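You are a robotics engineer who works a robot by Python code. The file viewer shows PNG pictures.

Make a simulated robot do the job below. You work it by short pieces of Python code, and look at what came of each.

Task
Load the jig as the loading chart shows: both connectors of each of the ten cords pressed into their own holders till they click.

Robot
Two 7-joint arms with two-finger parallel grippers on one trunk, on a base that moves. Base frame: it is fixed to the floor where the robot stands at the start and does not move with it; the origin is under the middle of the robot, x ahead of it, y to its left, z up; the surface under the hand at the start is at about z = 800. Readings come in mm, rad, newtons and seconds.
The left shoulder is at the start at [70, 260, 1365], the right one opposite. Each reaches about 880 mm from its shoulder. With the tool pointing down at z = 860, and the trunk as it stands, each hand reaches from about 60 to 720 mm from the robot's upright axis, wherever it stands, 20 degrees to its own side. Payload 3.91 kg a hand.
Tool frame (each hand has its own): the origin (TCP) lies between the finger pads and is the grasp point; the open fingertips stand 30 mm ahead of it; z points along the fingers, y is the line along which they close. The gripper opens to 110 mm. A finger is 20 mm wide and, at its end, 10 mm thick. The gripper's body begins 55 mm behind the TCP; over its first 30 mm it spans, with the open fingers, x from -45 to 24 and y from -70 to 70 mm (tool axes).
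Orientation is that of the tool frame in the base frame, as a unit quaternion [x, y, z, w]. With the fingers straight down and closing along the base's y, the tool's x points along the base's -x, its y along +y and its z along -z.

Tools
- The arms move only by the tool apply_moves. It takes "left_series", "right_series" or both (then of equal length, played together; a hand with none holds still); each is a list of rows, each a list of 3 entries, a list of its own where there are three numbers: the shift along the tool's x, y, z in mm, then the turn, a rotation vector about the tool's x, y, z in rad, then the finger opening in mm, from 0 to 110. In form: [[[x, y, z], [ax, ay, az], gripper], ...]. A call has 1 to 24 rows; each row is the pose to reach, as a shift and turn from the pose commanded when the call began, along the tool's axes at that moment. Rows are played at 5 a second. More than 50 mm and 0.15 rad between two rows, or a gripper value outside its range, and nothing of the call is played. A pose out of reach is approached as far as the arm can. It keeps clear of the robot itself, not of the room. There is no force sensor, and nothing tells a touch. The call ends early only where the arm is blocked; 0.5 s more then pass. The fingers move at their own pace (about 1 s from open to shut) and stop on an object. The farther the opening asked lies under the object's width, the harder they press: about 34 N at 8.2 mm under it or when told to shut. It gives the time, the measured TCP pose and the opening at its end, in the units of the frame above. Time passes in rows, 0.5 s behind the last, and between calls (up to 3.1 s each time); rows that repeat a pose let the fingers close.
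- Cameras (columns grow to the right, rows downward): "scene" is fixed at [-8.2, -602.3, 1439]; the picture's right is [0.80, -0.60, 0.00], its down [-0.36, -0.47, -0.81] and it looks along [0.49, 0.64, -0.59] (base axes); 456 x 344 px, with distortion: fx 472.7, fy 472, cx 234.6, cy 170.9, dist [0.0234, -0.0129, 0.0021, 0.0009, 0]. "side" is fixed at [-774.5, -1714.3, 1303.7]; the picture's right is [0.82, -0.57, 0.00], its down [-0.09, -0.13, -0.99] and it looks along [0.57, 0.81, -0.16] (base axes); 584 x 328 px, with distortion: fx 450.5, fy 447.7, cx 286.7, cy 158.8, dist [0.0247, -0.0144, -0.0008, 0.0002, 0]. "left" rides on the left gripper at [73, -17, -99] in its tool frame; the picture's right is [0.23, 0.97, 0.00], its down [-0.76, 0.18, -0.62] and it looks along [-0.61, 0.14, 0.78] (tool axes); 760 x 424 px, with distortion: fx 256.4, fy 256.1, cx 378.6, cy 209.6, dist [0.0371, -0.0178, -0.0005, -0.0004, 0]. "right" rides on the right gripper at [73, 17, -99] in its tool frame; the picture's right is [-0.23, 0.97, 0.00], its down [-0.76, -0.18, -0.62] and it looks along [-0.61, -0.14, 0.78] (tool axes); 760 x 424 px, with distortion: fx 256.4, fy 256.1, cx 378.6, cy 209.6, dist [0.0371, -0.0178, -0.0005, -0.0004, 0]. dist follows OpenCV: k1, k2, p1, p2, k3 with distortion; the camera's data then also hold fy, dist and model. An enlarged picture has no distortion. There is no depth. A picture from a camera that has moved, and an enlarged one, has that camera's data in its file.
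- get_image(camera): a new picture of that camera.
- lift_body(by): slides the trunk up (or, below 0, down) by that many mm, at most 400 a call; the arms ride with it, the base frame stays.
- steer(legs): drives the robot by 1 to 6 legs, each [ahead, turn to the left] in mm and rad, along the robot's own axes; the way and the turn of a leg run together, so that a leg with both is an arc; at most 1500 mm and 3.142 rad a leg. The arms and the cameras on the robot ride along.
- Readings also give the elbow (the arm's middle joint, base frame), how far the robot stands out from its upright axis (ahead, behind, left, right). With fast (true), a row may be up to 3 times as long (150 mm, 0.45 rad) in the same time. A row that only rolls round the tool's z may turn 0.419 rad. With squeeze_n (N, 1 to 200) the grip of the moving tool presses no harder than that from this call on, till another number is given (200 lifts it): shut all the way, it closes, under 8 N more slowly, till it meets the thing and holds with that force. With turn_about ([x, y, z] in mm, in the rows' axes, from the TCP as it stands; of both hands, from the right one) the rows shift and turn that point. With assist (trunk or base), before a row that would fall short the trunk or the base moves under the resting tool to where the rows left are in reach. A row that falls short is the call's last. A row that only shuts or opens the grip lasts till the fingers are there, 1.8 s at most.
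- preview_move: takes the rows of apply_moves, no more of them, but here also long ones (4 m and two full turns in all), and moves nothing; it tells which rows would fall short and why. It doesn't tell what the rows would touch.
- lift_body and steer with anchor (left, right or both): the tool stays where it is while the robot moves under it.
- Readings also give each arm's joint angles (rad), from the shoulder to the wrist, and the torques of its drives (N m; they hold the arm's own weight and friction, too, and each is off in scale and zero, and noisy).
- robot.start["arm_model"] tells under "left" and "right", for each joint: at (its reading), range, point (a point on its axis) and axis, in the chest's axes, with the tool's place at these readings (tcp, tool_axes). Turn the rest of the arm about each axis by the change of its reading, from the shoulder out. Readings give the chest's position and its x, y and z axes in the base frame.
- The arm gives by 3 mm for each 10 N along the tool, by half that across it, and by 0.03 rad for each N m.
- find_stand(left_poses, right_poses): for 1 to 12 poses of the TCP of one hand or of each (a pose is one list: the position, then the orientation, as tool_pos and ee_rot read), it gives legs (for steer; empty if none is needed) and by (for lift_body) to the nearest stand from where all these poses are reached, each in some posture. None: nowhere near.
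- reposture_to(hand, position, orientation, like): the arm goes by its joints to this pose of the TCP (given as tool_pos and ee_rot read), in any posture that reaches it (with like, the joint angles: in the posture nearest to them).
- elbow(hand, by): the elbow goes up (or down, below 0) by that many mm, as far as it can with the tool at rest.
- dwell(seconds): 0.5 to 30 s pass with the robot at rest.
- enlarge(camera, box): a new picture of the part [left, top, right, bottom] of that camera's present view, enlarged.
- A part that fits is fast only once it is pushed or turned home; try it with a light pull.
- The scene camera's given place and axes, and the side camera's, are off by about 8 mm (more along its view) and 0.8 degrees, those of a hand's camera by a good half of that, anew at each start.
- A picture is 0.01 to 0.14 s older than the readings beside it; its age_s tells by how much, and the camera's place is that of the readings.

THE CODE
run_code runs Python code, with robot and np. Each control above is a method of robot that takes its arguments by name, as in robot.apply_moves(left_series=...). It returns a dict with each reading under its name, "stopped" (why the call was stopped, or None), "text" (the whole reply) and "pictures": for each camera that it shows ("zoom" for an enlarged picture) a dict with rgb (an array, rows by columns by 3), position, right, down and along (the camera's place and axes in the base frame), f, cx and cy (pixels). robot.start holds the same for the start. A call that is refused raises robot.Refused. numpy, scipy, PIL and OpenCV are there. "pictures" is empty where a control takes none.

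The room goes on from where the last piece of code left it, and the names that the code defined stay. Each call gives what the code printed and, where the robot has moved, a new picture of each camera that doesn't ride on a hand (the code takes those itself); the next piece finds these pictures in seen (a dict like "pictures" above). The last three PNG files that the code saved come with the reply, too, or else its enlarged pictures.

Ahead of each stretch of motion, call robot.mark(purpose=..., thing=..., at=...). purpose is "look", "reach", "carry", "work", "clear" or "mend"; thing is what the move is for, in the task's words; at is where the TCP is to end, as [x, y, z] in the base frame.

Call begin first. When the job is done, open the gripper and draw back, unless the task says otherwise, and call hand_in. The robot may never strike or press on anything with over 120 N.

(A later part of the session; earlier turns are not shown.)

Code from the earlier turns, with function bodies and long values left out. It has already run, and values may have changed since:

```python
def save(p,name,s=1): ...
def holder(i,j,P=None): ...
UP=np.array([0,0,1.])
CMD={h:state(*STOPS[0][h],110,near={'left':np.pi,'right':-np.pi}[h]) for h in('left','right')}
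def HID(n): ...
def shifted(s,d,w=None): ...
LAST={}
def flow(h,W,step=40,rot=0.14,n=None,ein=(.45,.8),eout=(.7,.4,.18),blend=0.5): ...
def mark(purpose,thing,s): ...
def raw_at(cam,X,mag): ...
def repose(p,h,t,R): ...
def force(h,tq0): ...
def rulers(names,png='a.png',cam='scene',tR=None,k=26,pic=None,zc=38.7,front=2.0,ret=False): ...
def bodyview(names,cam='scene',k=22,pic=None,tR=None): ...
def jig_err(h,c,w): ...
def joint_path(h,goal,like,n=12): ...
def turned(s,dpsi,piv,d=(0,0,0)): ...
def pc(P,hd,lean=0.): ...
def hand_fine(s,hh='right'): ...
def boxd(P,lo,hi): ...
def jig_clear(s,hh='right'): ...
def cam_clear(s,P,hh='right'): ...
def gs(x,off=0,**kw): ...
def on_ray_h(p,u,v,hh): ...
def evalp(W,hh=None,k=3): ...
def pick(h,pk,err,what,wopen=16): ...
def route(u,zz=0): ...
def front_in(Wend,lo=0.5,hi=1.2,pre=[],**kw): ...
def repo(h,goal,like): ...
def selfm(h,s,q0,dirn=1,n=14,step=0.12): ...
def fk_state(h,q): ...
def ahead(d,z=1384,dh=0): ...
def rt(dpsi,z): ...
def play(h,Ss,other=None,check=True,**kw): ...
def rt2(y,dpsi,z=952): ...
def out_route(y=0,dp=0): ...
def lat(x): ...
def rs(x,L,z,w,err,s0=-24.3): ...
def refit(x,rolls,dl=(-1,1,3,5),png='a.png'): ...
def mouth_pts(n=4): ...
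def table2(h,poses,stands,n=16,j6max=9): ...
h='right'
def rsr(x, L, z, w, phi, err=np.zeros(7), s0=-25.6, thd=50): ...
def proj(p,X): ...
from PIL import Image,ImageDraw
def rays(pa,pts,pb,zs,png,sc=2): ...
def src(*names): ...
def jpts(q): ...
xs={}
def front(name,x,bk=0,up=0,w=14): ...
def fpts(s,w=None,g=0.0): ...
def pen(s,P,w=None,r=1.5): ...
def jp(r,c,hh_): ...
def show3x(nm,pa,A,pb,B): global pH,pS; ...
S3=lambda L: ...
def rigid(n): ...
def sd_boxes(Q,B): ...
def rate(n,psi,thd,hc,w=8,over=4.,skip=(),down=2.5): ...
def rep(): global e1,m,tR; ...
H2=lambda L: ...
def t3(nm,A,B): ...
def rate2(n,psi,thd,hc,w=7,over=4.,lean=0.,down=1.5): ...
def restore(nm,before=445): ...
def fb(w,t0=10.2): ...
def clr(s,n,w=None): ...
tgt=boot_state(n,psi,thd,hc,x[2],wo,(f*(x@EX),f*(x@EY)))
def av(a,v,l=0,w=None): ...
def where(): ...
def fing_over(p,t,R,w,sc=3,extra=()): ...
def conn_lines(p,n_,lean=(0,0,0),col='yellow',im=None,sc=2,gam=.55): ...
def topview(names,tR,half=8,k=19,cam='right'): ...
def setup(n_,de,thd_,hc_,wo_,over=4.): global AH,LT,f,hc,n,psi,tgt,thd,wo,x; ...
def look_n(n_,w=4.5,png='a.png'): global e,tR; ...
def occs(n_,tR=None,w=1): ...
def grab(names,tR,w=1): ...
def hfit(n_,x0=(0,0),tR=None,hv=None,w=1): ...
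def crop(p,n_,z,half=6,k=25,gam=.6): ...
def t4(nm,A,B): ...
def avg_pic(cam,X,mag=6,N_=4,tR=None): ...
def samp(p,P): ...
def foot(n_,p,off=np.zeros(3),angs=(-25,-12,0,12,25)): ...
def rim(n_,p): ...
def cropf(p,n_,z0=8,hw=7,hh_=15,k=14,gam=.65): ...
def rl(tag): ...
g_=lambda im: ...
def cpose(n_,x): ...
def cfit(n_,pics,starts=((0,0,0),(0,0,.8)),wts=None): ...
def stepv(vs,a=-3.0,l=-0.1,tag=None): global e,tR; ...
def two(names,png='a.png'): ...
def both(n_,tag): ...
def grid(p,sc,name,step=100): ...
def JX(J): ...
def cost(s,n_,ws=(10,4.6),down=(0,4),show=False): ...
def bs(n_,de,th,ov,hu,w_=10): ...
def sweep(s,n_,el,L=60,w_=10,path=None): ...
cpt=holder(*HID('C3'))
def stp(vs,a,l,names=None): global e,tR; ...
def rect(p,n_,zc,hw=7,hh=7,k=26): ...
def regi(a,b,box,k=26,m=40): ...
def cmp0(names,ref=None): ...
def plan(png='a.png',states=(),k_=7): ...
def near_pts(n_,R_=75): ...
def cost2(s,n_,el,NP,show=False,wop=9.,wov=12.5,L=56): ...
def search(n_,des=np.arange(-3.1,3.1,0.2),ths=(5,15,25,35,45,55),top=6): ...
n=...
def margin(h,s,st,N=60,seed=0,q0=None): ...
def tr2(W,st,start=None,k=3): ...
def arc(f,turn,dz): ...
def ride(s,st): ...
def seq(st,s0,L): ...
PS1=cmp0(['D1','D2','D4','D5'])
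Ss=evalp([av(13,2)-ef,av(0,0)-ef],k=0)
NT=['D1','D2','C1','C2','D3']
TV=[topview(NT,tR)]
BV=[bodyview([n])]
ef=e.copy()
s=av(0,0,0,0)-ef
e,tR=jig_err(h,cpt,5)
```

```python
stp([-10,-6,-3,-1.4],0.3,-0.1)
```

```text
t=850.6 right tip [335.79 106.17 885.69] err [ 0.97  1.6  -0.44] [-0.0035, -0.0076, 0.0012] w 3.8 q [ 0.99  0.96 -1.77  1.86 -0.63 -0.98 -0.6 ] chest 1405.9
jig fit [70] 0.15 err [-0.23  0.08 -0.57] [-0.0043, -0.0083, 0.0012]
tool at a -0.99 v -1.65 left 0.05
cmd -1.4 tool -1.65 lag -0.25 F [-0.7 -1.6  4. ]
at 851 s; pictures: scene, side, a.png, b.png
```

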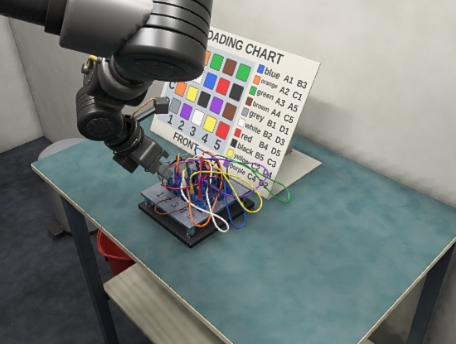

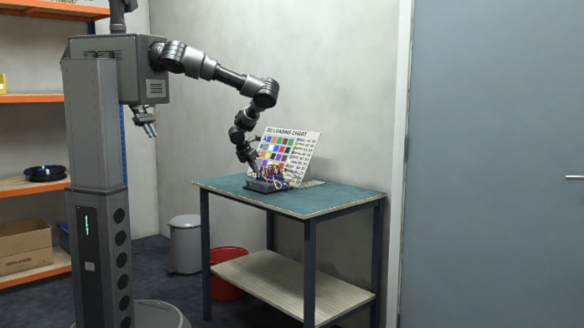

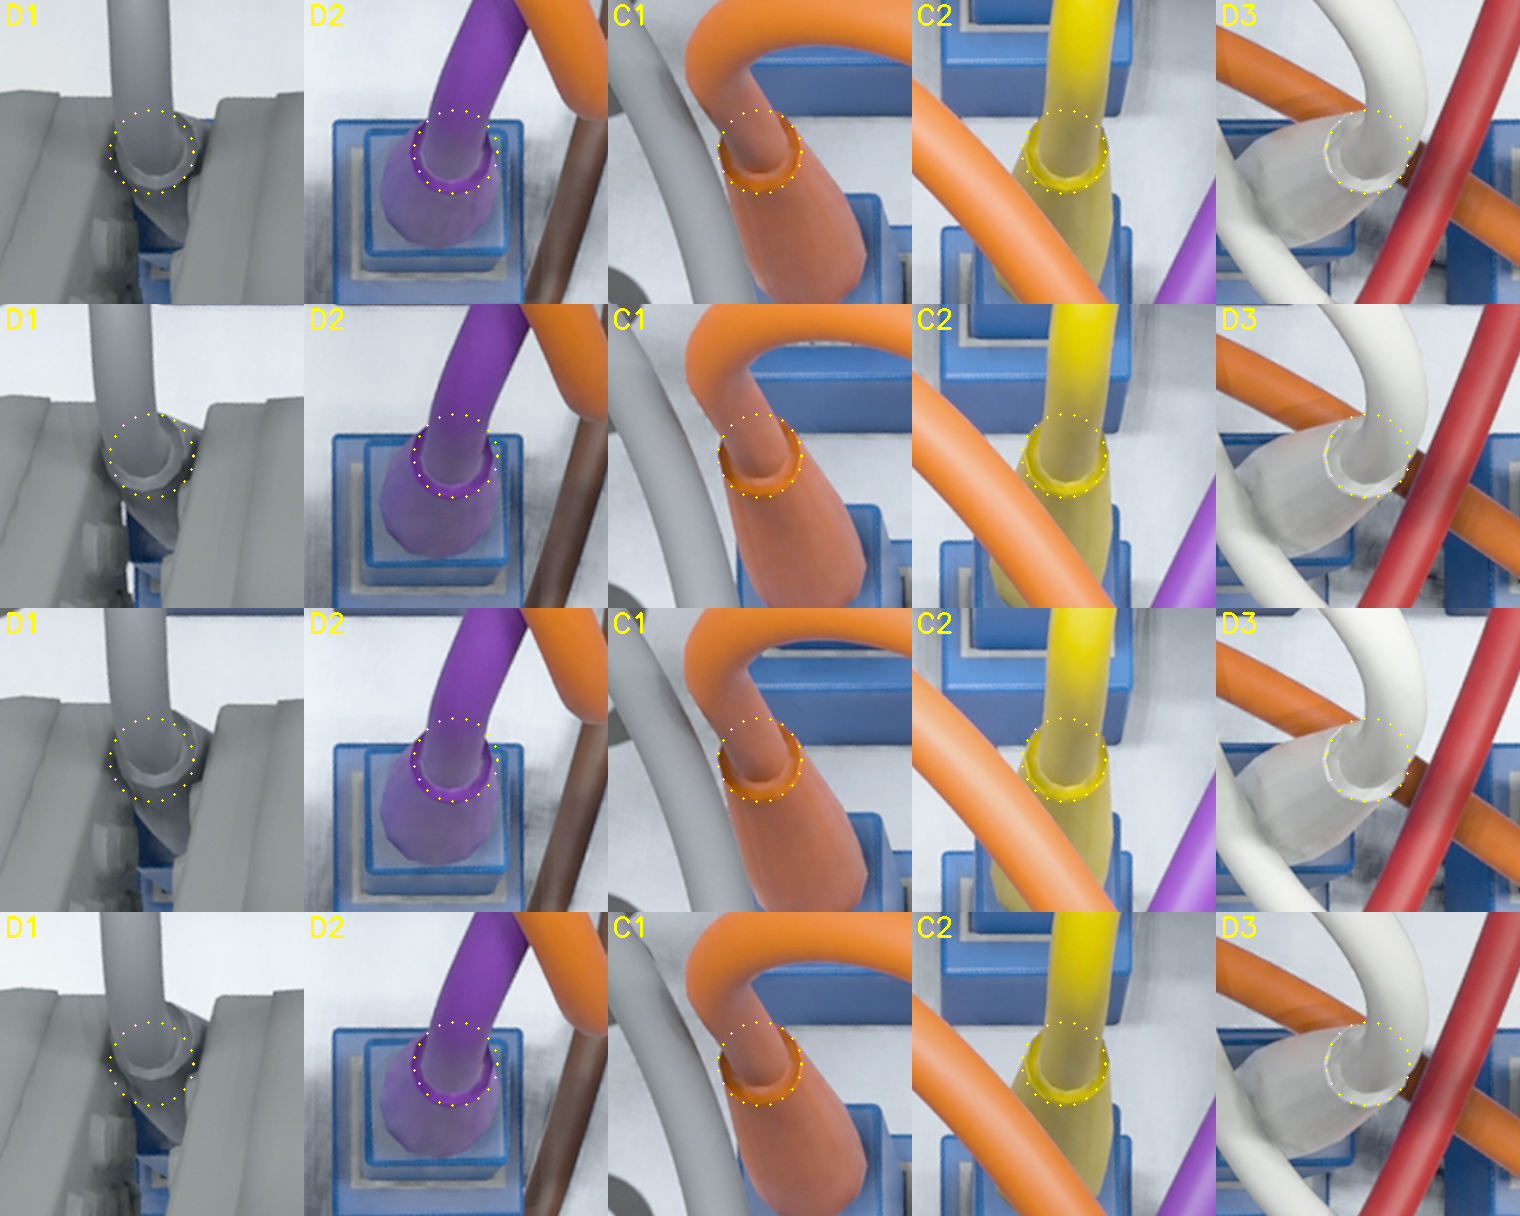

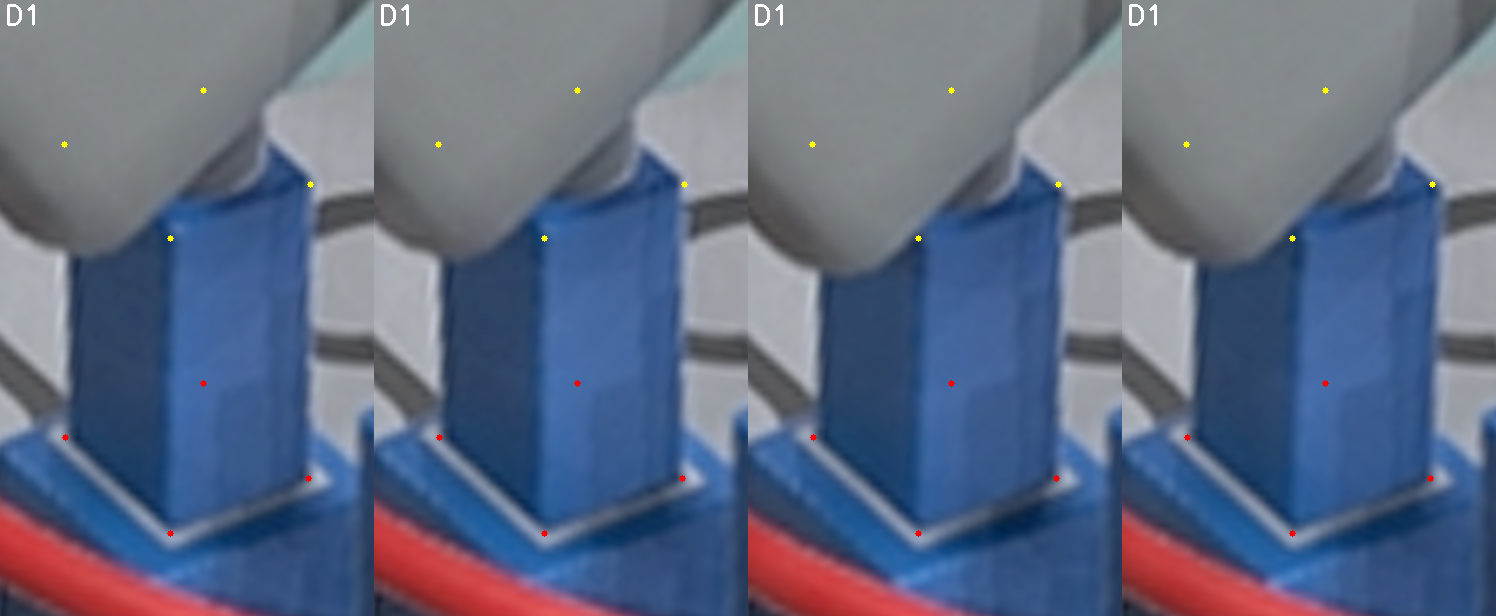

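```python
s=av(1.5,-1.5,-0.1,0)-ef;play(h,[s],check=False)
mark('clear','grey connector in D1',av(15,2));play(h,[s,s],check=False,squeeze_n=1);play(h,[shifted(s,0,8.6)],check=False)
s2=av(16,4,0,8.6)-ef;play(h,[s+(s2-s)*t*np.r_[1,1,1,0,0,0,0]+np.r_[0,0,0,0,0,0,8.6] for t in(.15,.45,.8,1)],squeeze_n=200)
e,tR=jig_err(h,cpt,8.6);cmp0(['D1','D2'],PS1)
Image.fromarray(np.vstack([g_(rulers(['D1','D2','D3','D4','D5'],ret=True))[:,:1520],topview(['D1','D2','D3','D4','D5'],tR)])).save('a.png');Image.fromarray(np.hstack([BV[1],BV[-1],bodyview([n])])).save('b.png')
```

```text
t=851.5 right tip [334.   105.8  884.94] err [ 0.37  1.39 -1.09] [-0.004, -0.0027, 0.0022] w 3.8 q [ 0.99  0.97 -1.77  1.86 -0.62 -0.99 -0.61] chest 1406.0
t=852.4 right tip [333.47 104.48 886.03] err [-0.16  0.07 -0.  ] [-0.0038, -0.005, 0.0024] w 4.8 q [ 0.98  0.97 -1.77  1.86 -0.62 -0.99 -0.6 ] chest 1406.0
t=854.5 right tip [333.62 104.54 885.21] err [-0.01  0.13 -0.82] [-0.0018, -0.0078, 0.0024] w 9.1 q [ 0.98  0.97 -1.77  1.86 -0.62 -0.98 -0.61] chest 1405.1
t=855.7 right tip [319.26 103.23 890.92] err [ 0.03  0.6  -0.62] [-0.0033, -0.007, 0.0023] w 9.1 q [ 0.98  0.98 -1.76  1.92 -0.66 -1.03 -0.56] chest 1405.1
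jig fit [69] 0.19 err [-0.89 -0.47 -0.47] [-0.0041, -0.0082, 0.002]
D1 [(-0.58, -0.65, 0.82), (0.58, 1.54, 0.14)]
D2 [(0.12, -0.04, 0.96), (0.04, 0.0, 0.98)]
at 856 s; pictures: scene, side, a.png, b.png
```

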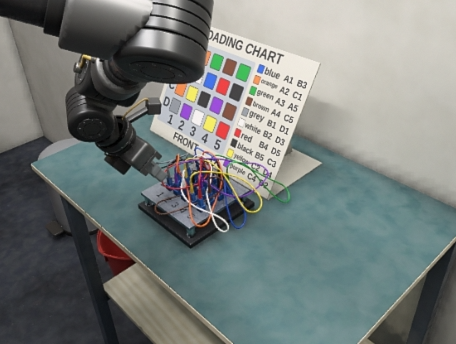

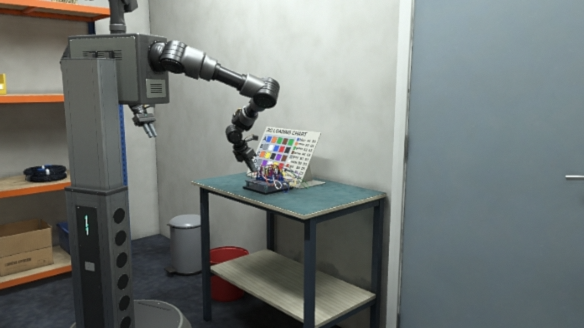

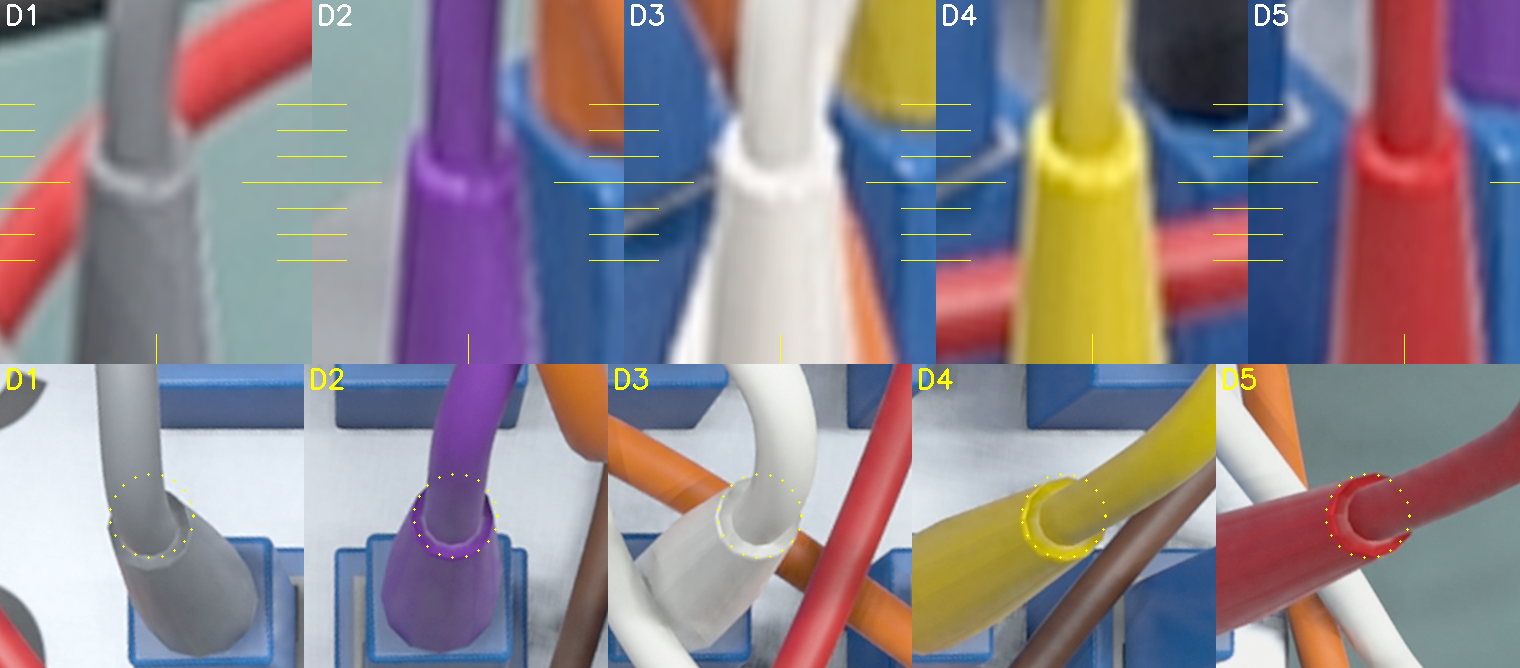

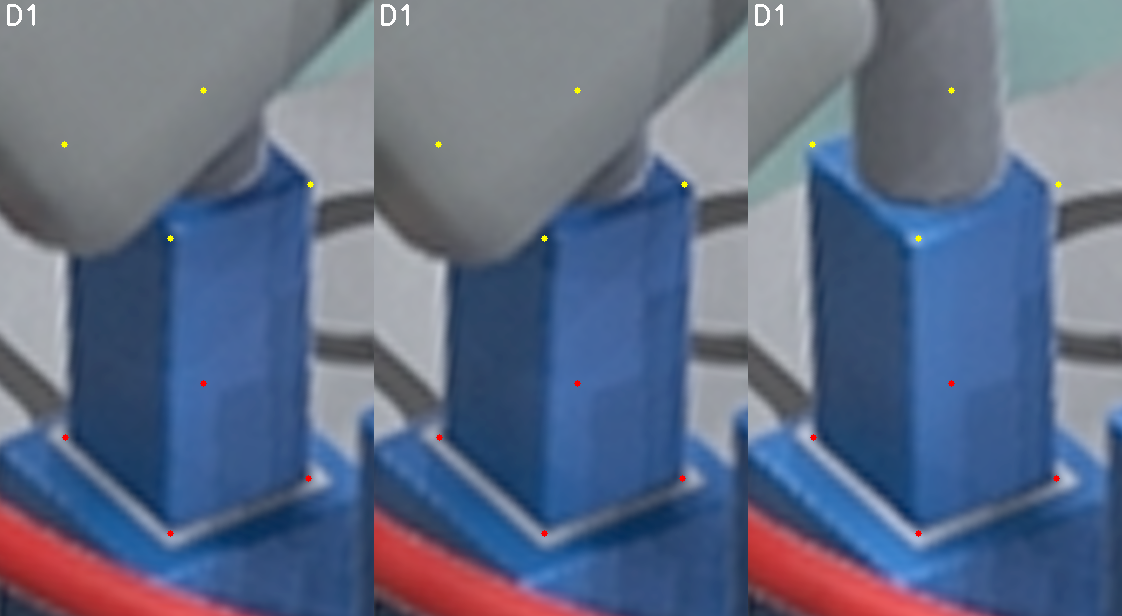

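```python
xs['D4']=np.array([0,0,0.4]);setup('D4',0,32,33.5-3.8*np.tan(np.radians(32)),9.0,3.8)
ef=np.array([-1.3,-0.1,-0.4,0,0,0,0])
Ss=evalp([av(19,4,8)-ef,av(15,2)-ef,av(0,0)-ef],k=0);print([clr(s+ef,n) for s in Ss])
mark('reach','yellow connector in D4',Ss[-1]);play(h,Ss,squeeze_n=200)
e,tR=jig_err(h,cpt,9.0);where();tq0=np.array(LAST[h+'_joint torques'])
NT=['D4','D3','D5','C4','C5'];TV=[topview(NT,tR)];BV=[bodyview([n])];Image.fromarray(TV[0]).save('a.png')
save(repose(raw_at(h,holder(*HID(n))+30*UP,3.5),h,*tR),'b.png',1.5)
```

```text
5 ok q3 max -1.79 j5 min -0.57 j6 min -1.02 j2 min 1.02 end [ 0.96  1.14 -1.85  1.88 -0.35 -0.9  -0.85]
dq [0.01 0.07 0.04 0.04 0.13 0.04 0.11] chart 172 jig [[97, 74, 136], [180, 130, 229]]
[({}, {}), ({}, {}), ({}, {}), ({}, {}), ({}, {})]
t=857.1 right tip [344.38  34.38 887.33] err [ 0.16  1.2  -0.28] [-0.0033, -0.0081, 0.0034] w 9.1 q [ 0.95  1.15 -1.81  1.88 -0.37 -0.89 -0.84] chest 1405.1
jig fit [61] 0.16 err [-1.27 -0.26 -0.68] [-0.0031, -0.008, 0.0039]
tool at a -0.00 v -0.28 left -0.16
at 857 s; pictures: scene, side, a.png, b.png
```

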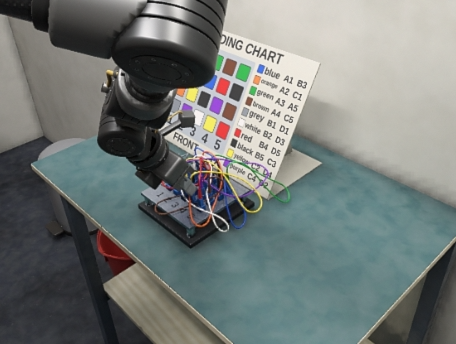

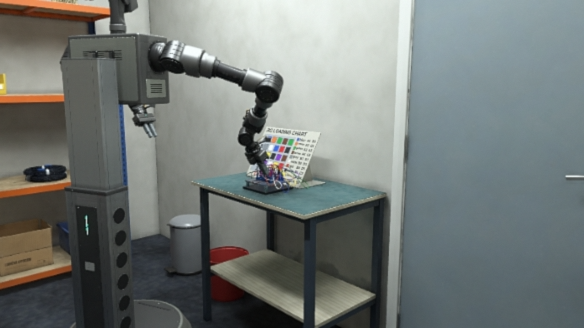

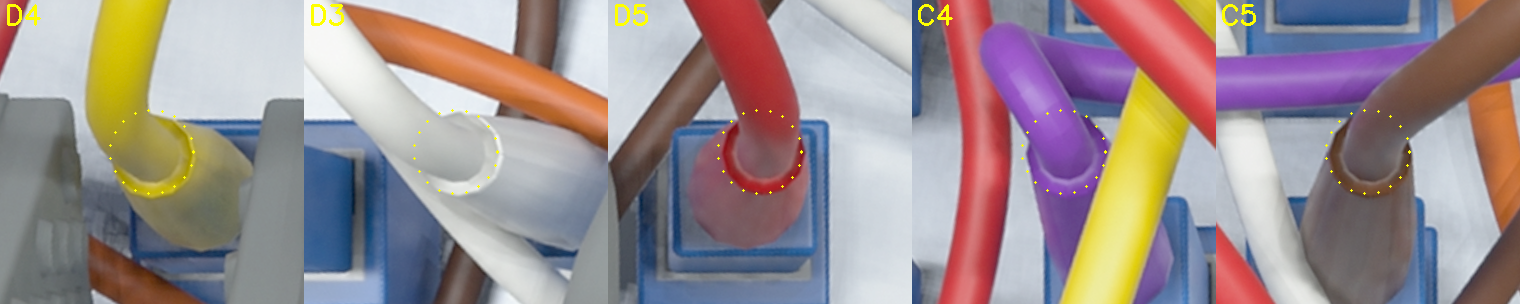

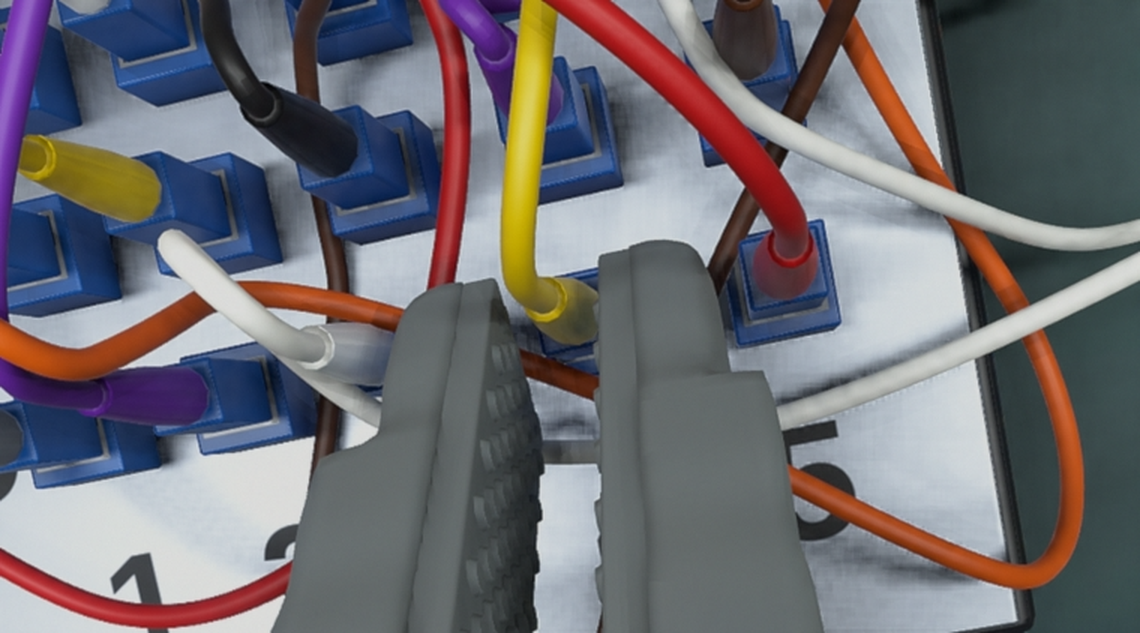

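```python
def press(vs,a,l,a0=0,l0=0,v0=0):
    global e,tR
    play(h,[av(a0+(a-a0)*(v-v0)/(vs[-1]-v0),v,l0+(l-l0)*(v-v0)/(vs[-1]-v0),0)-ef for v in vs],check=False)
    F=force(h,tq0);e,tR=jig_err(h,cpt,5);d=where();print('cmd %.1f tool %.2f lag %.2f F'%(vs[-1],d[2],d[2]-vs[-1]),np.round(F,1))
    TV.append(topview(NT,tR));BV.append(bodyview([n]));Image.fromarray(np.vstack(TV[-4:])).save('a.png');Image.fromarray(np.hstack(BV[-4:])).save('b.png');return d
def pinch():
    global e,tR,tq0
    play(h,[shifted(CMD[h],0,0)],check=False,squeeze_n=200);e,tR=jig_err(h,cpt,5);where();TV.append(topview(NT,tR));BV.append(bodyview([n]));tq0=np.array(LAST[h+'_joint torques'])
mark('work','yellow connector in D4',av(0,-2));pinch()
press([-2.5,-5.5,-8.5,-11,-13,-14],1.3,-1.1)
```

```text
t=857.7 right tip [344.5   34.58 887.14] err [ 0.29  1.4  -0.47] [-0.0031, -0.0078, 0.0041] w 3.6 q [ 0.95  1.14 -1.81  1.88 -0.37 -0.89 -0.84] chest 1405.1
jig fit [62] 0.13 err [-1.11 -0.08 -0.74] [-0.003, -0.0078, 0.0043]
tool at a -0.19 v -0.34 left -0.00
t=859.3 right tip [344.14  32.39 882.93] err [1.07 0.48 9.32] [-0.0052, 0.0155, 0.0054] w 4.2 q [ 0.95  1.14 -1.86  1.86 -0.29 -0.9  -0.88] chest 1405.8
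jig fit [68] 0.19 err [0.37 1.09 9.13] [-0.0069, 0.0154, 0.0073]
tool at a -0.51 v -4.47 left -0.14
cmd -14.0 tool -4.47 lag 9.53 F [ -0.    0.4 -20.9]
at 859 s; pictures: scene, side, a.png, b.png
```

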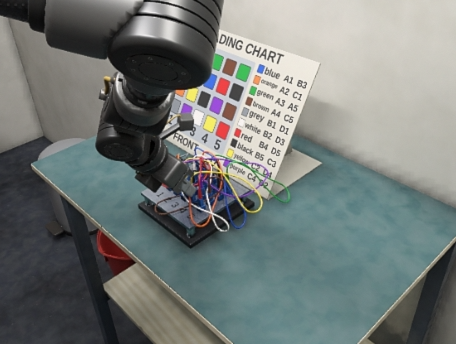

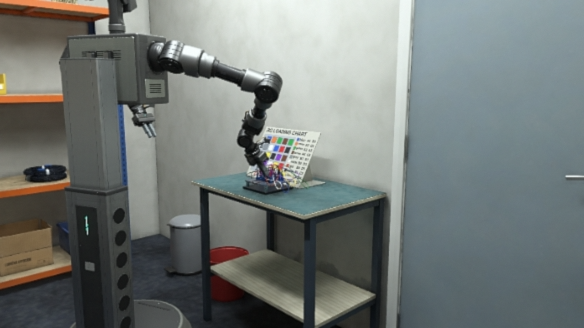

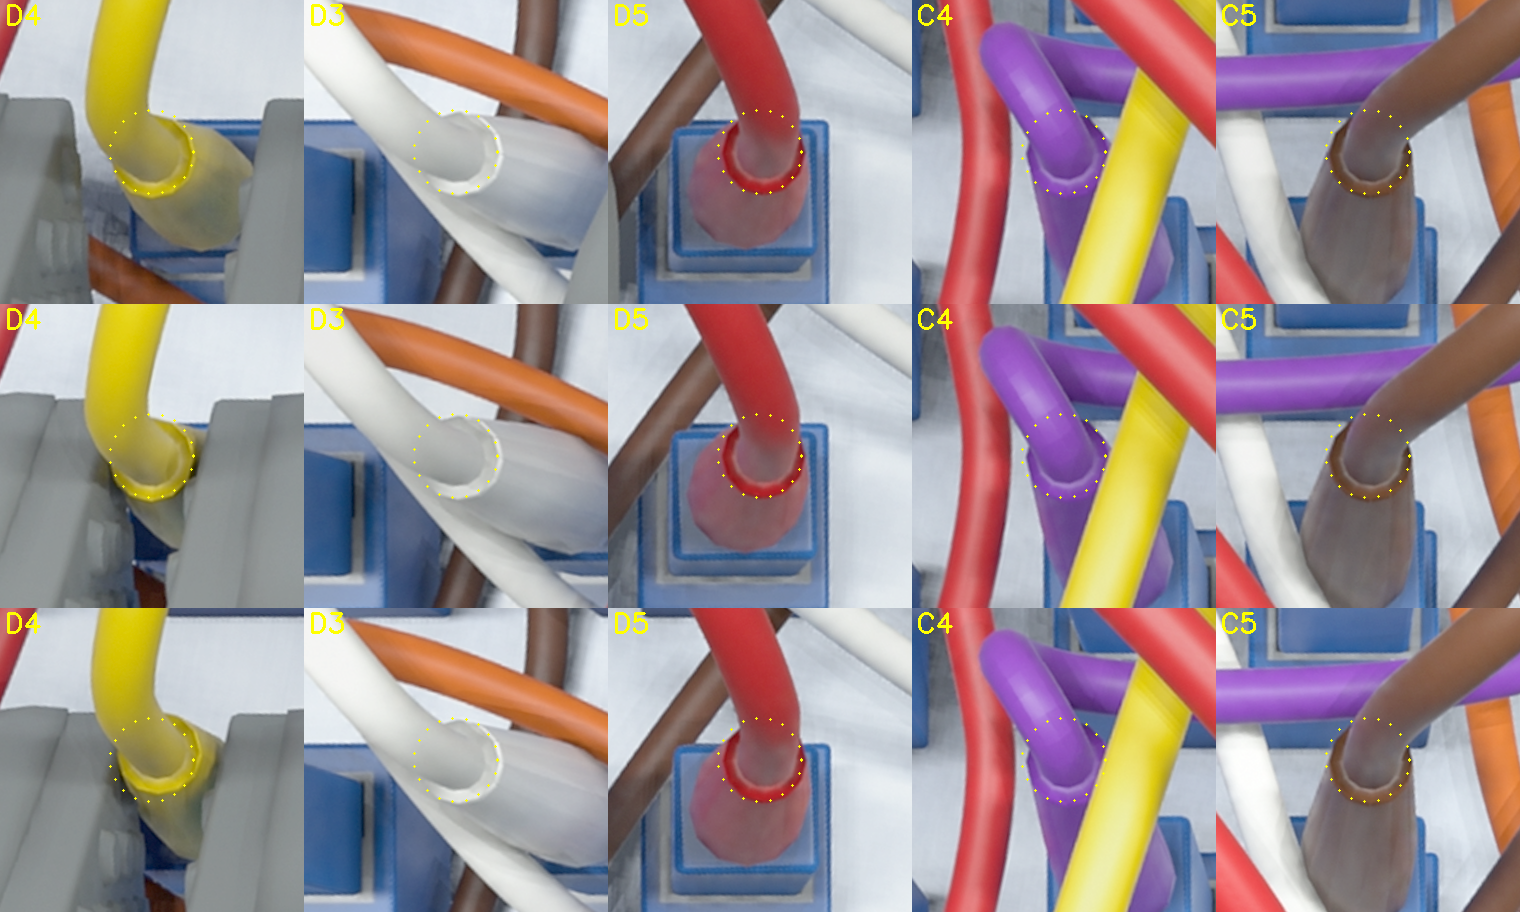

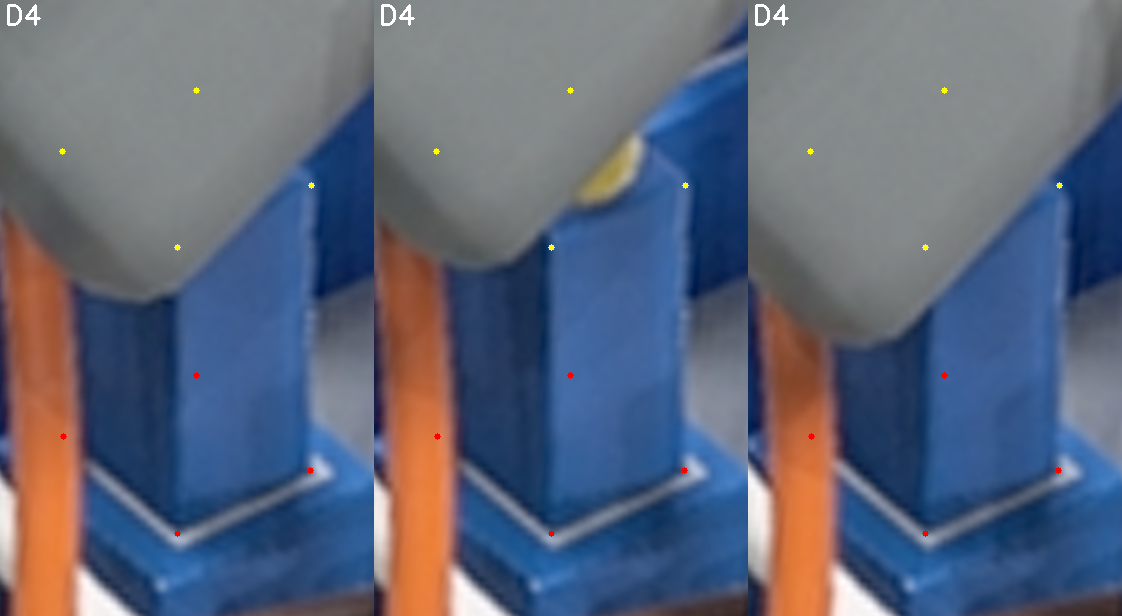

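```python
play(h,[av(1.4,-15.5,-1.1,0)-ef,av(1.4,-16,-1.1,0)-ef],check=False);F=force(h,tq0);e,tR=jig_err(h,cpt,5);d=where();print(F);BV.append(bodyview([n]))
vz=d[2]+0.3
press([-13,-10,vz-2,vz],1.2,0.1,a0=1.4,l0=-1.1,v0=-16)
```

```text
t=859.7 right tip [343.09  33.25 881.81] err [ 0.12  1.35 10.2 ] [-0.0079, 0.0166, 0.0037] w 4.6 q [ 0.95  1.13 -1.86  1.86 -0.29 -0.9  -0.88] chest 1405.8
jig fit [64] 0.19 err [0.42 1.17 9.89] [-0.0079, 0.0172, 0.0063]
tool at a -0.47 v -5.71 left -0.06
[  0.35   0.95 -22.67]
t=860.7 right tip [344.12  32.96 881.04] err [ 1.11 -0.16 -1.16] [-0.0019, -0.0043, 0.0028] w 4.2 q [ 0.96  1.14 -1.85  1.87 -0.33 -0.89 -0.85] chest 1403.9
jig fit [64] 0.15 err [ 0.52 -0.28 -0.94] [-0.0023, -0.0032, 0.008]
tool at a -0.58 v -5.95 left -0.32
cmd -5.4 tool -5.95 lag -0.54 F [-3.6 -2.   3.7]
at 861 s; pictures: scene, side, a.png, b.png
```

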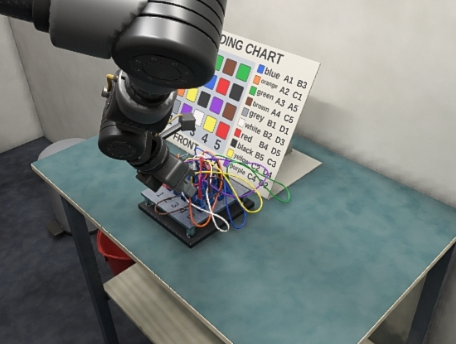

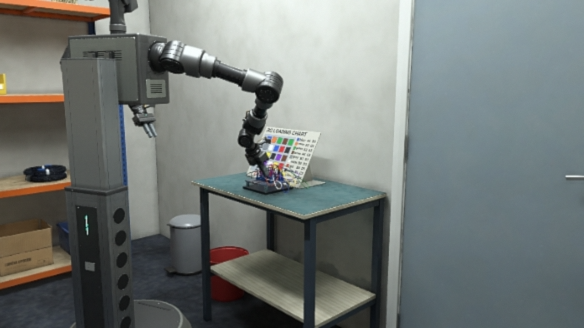

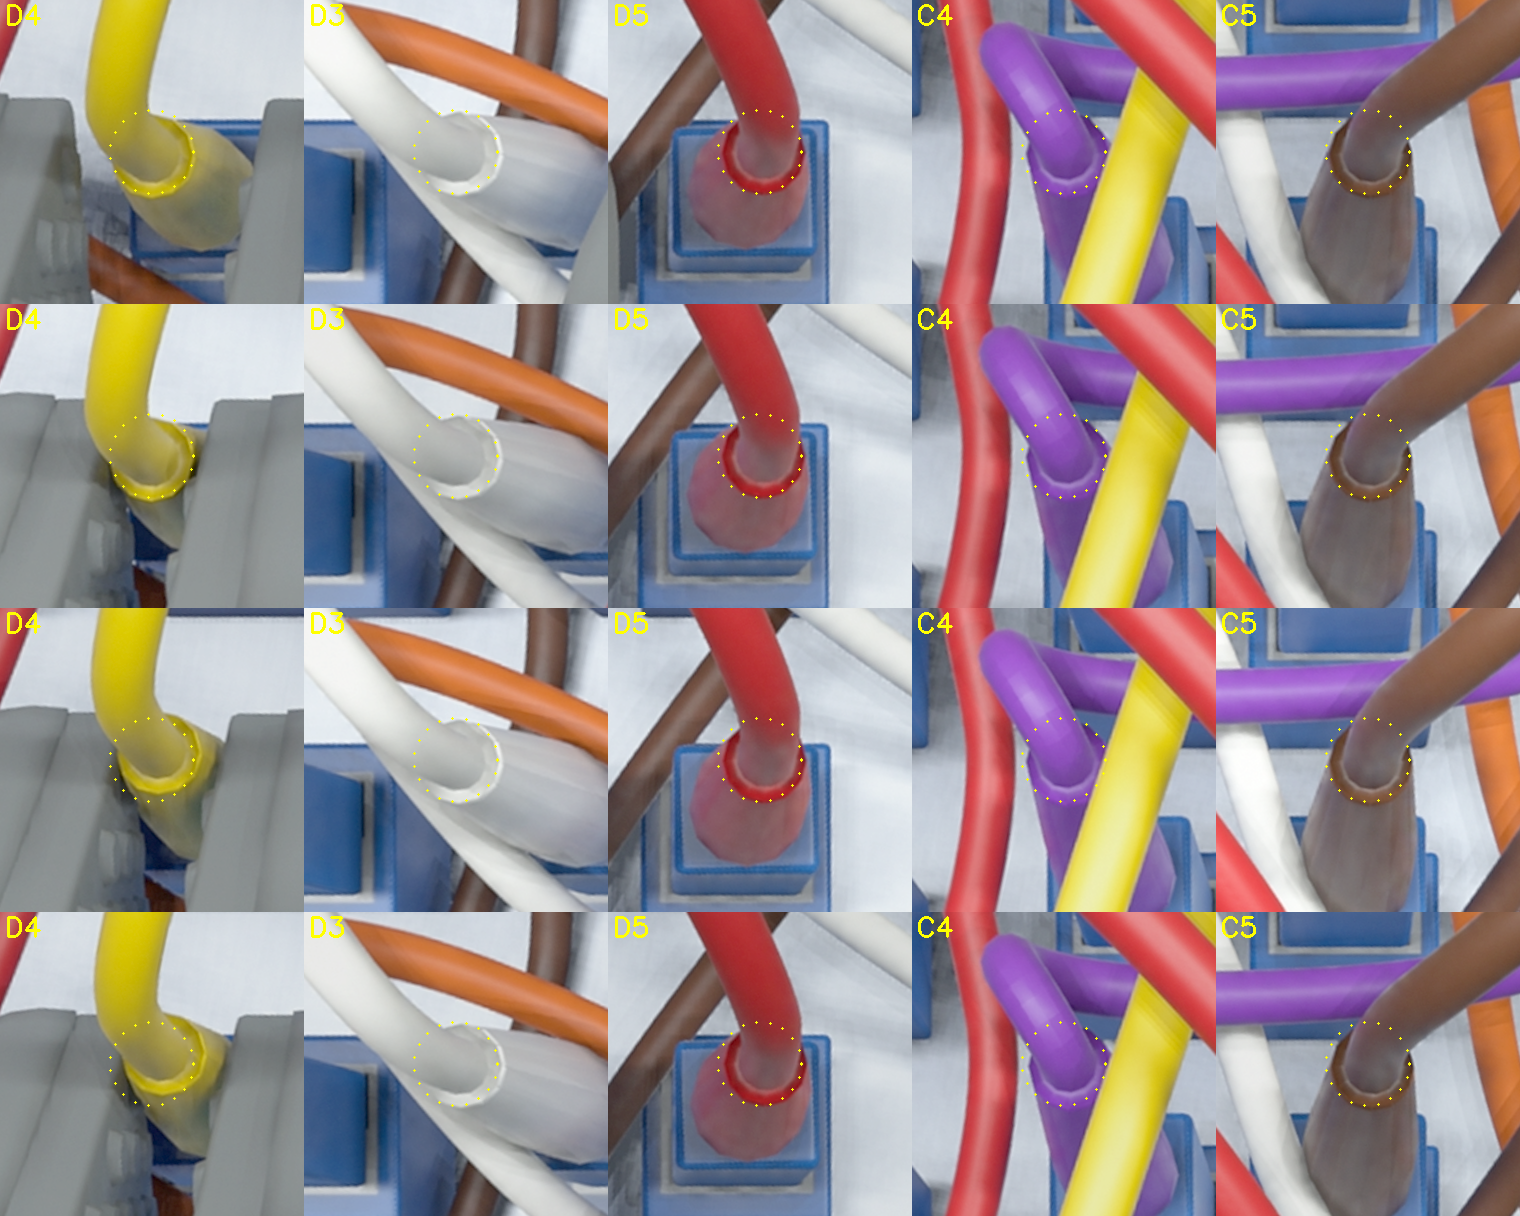

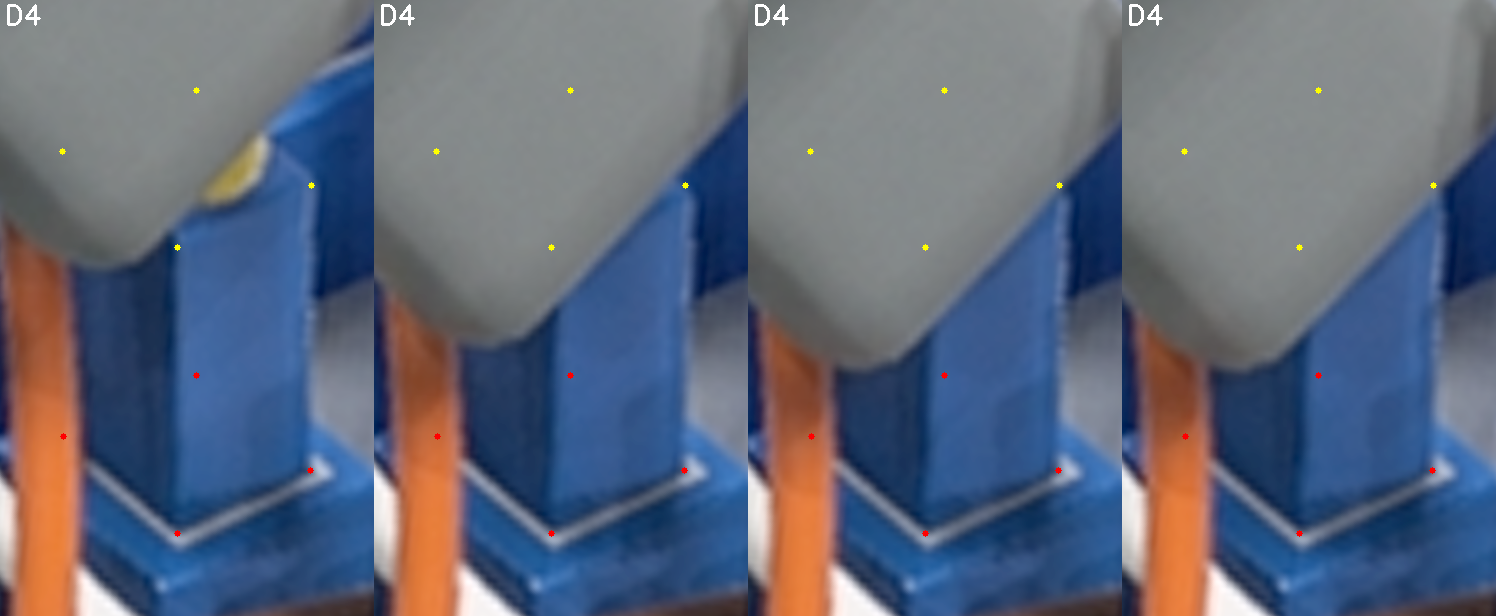

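```python
def release(s,w=8.8,thing=''):
    play(h,[s,s],check=False,squeeze_n=1);play(h,[shifted(s,0,w)],check=False)
s=av(0.9,vz-0.3,0.4,0)-ef;mark('clear','yellow connector in D4',av(15,0));release(s,9.2)
W=[av(14,vz+2,0,9.2)-ef]
xs['D5']=np.array([0,0,0.6]);setup('D5',0,32,33.5-3.8*np.tan(np.radians(32)),9.2,3.8)
Ss=flow(h,W+[av(15,1)-ef,av(0,0)-ef],n=8);print([clr(s+ef,'D4') for s in Ss[:4]],[clr(s+ef,'D5') for s in Ss[3:]])
mark('reach','red connector in D5',Ss[-1]);play(h,Ss,squeeze_n=200)
e,tR=jig_err(h,cpt,9.0);where();tq0=np.array(LAST[h+'_joint torques'])
NT=['D5','D4','D3','C4','C5'];TV=[topview(NT,tR)];BV=[bodyview([n])];Image.fromarray(TV[0]).save('a.png')
save(repose(raw_at(h,holder(*HID(n))+30*UP,3.5),h,*tR),'b.png',1.5)
```

```text
t=861.6 right tip [343.67  33.02 881.12] err [ 0.4  -0.44 -0.78] [-0.0022, -0.0041, 0.0018] w 5.2 q [ 0.96  1.14 -1.85  1.87 -0.34 -0.89 -0.85] chest 1404.2
t=862.7 right tip [344.17  32.92 880.91] err [ 0.89 -0.54 -0.99] [-0.0021, -0.0049, 0.0012] w 9.2 q [ 0.96  1.14 -1.85  1.86 -0.34 -0.89 -0.85] chest 1404.2
[({}, {}), ({}, {}), ({}, {}), ({}, {})] [({}, {}), ({}, {}), ({}, {}), ({}, {}), ({}, {})]
t=864.6 right tip [348.07  10.52 887.86] err [0.76 1.15 0.05] [-0.002, -0.0052, 0.004] w 9.2 q [ 0.95  1.2  -1.85  1.87 -0.29 -0.85 -0.91] chest 1404.2
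jig fit [61] 0.15 err [-0.55 -0.31 -0.46] [-0.0025, -0.0043, 0.0051]
tool at a -0.71 v -0.06 left -0.31
at 865 s; pictures: scene, side, a.png, b.png
```

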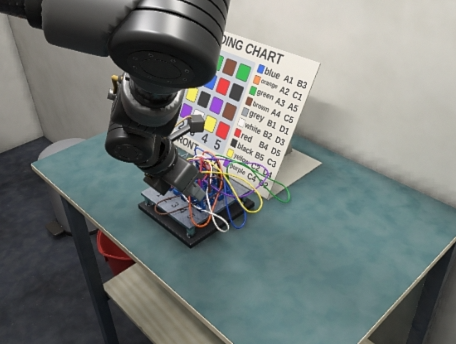

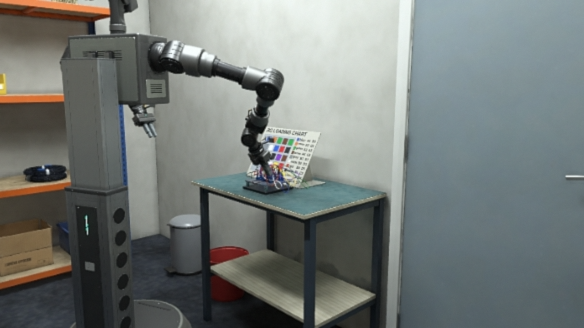

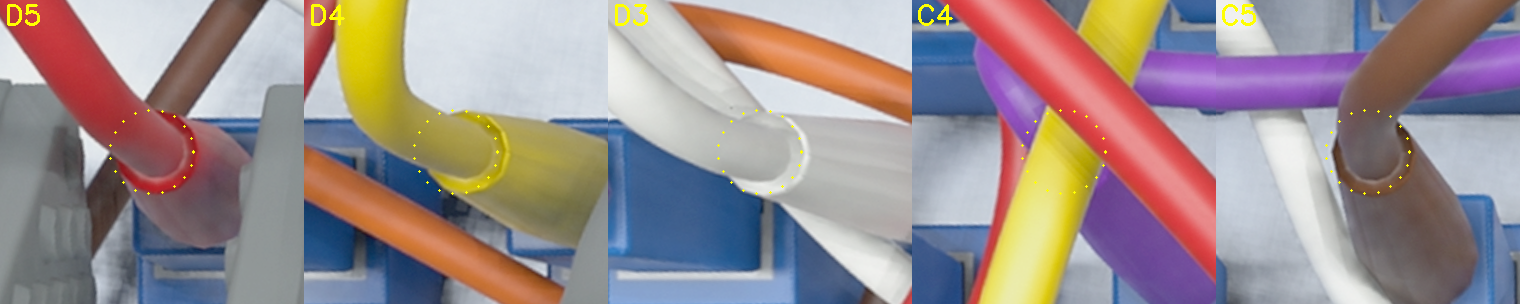

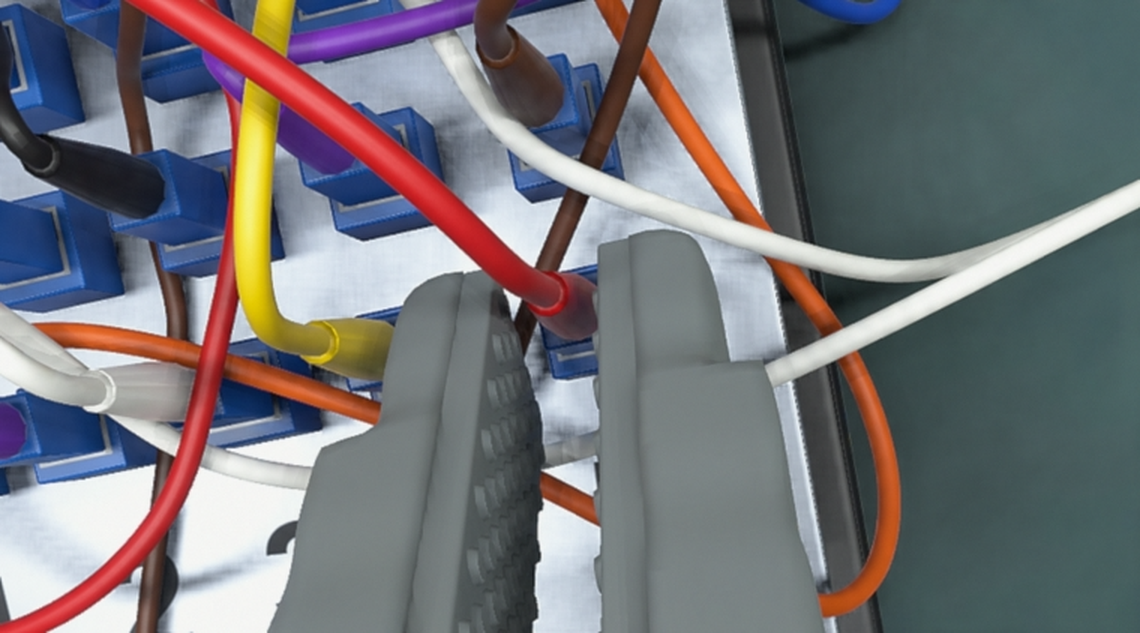

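```python
tgt=av(-0.7,0);ef=e.copy();ef[3:]=0
mark('work','red connector in D5',av(0,-2));play(h,[av(0,0,0.1,0)-ef],check=False,squeeze_n=200);e,tR=jig_err(h,cpt,5);where();TV.append(topview(NT,tR));BV.append(bodyview([n]));tq0=np.array(LAST[h+'_joint torques'])
d=press([-2.5,-5.5,-8.5,-11,-13,-14],1.2,-0.9)
```

```text
t=865.4 right tip [347.72  10.09 886.82] err [ 0.47  0.31 -1.04] [-0.0027, -0.0032, 0.0015] w 3.4 q [ 0.95  1.2  -1.85  1.87 -0.29 -0.85 -0.91] chest 1404.2
jig fit [60] 0.14 err [-0.37 -0.53 -0.69] [-0.0034, -0.0022, 0.004]
tool at a -0.16 v -0.23 left -0.14
t=866.9 right tip [345.93  10.42 882.53] err [-0.26  1.79  8.66] [-0.0045, 0.018, 0.0039] w 4.3 q [ 0.92  1.18 -1.86  1.86 -0.22 -0.86 -0.94] chest 1405.5
jig fit [59] 0.14 err [-0.07  0.73  8.68] [-0.0066, 0.0187, 0.0058]
tool at a 0.58 v -4.86 left 0.07
cmd -14.0 tool -4.86 lag 9.14 F [  1.2   0.8 -22.5]
at 867 s; pictures: scene, side, a.png, b.png
```

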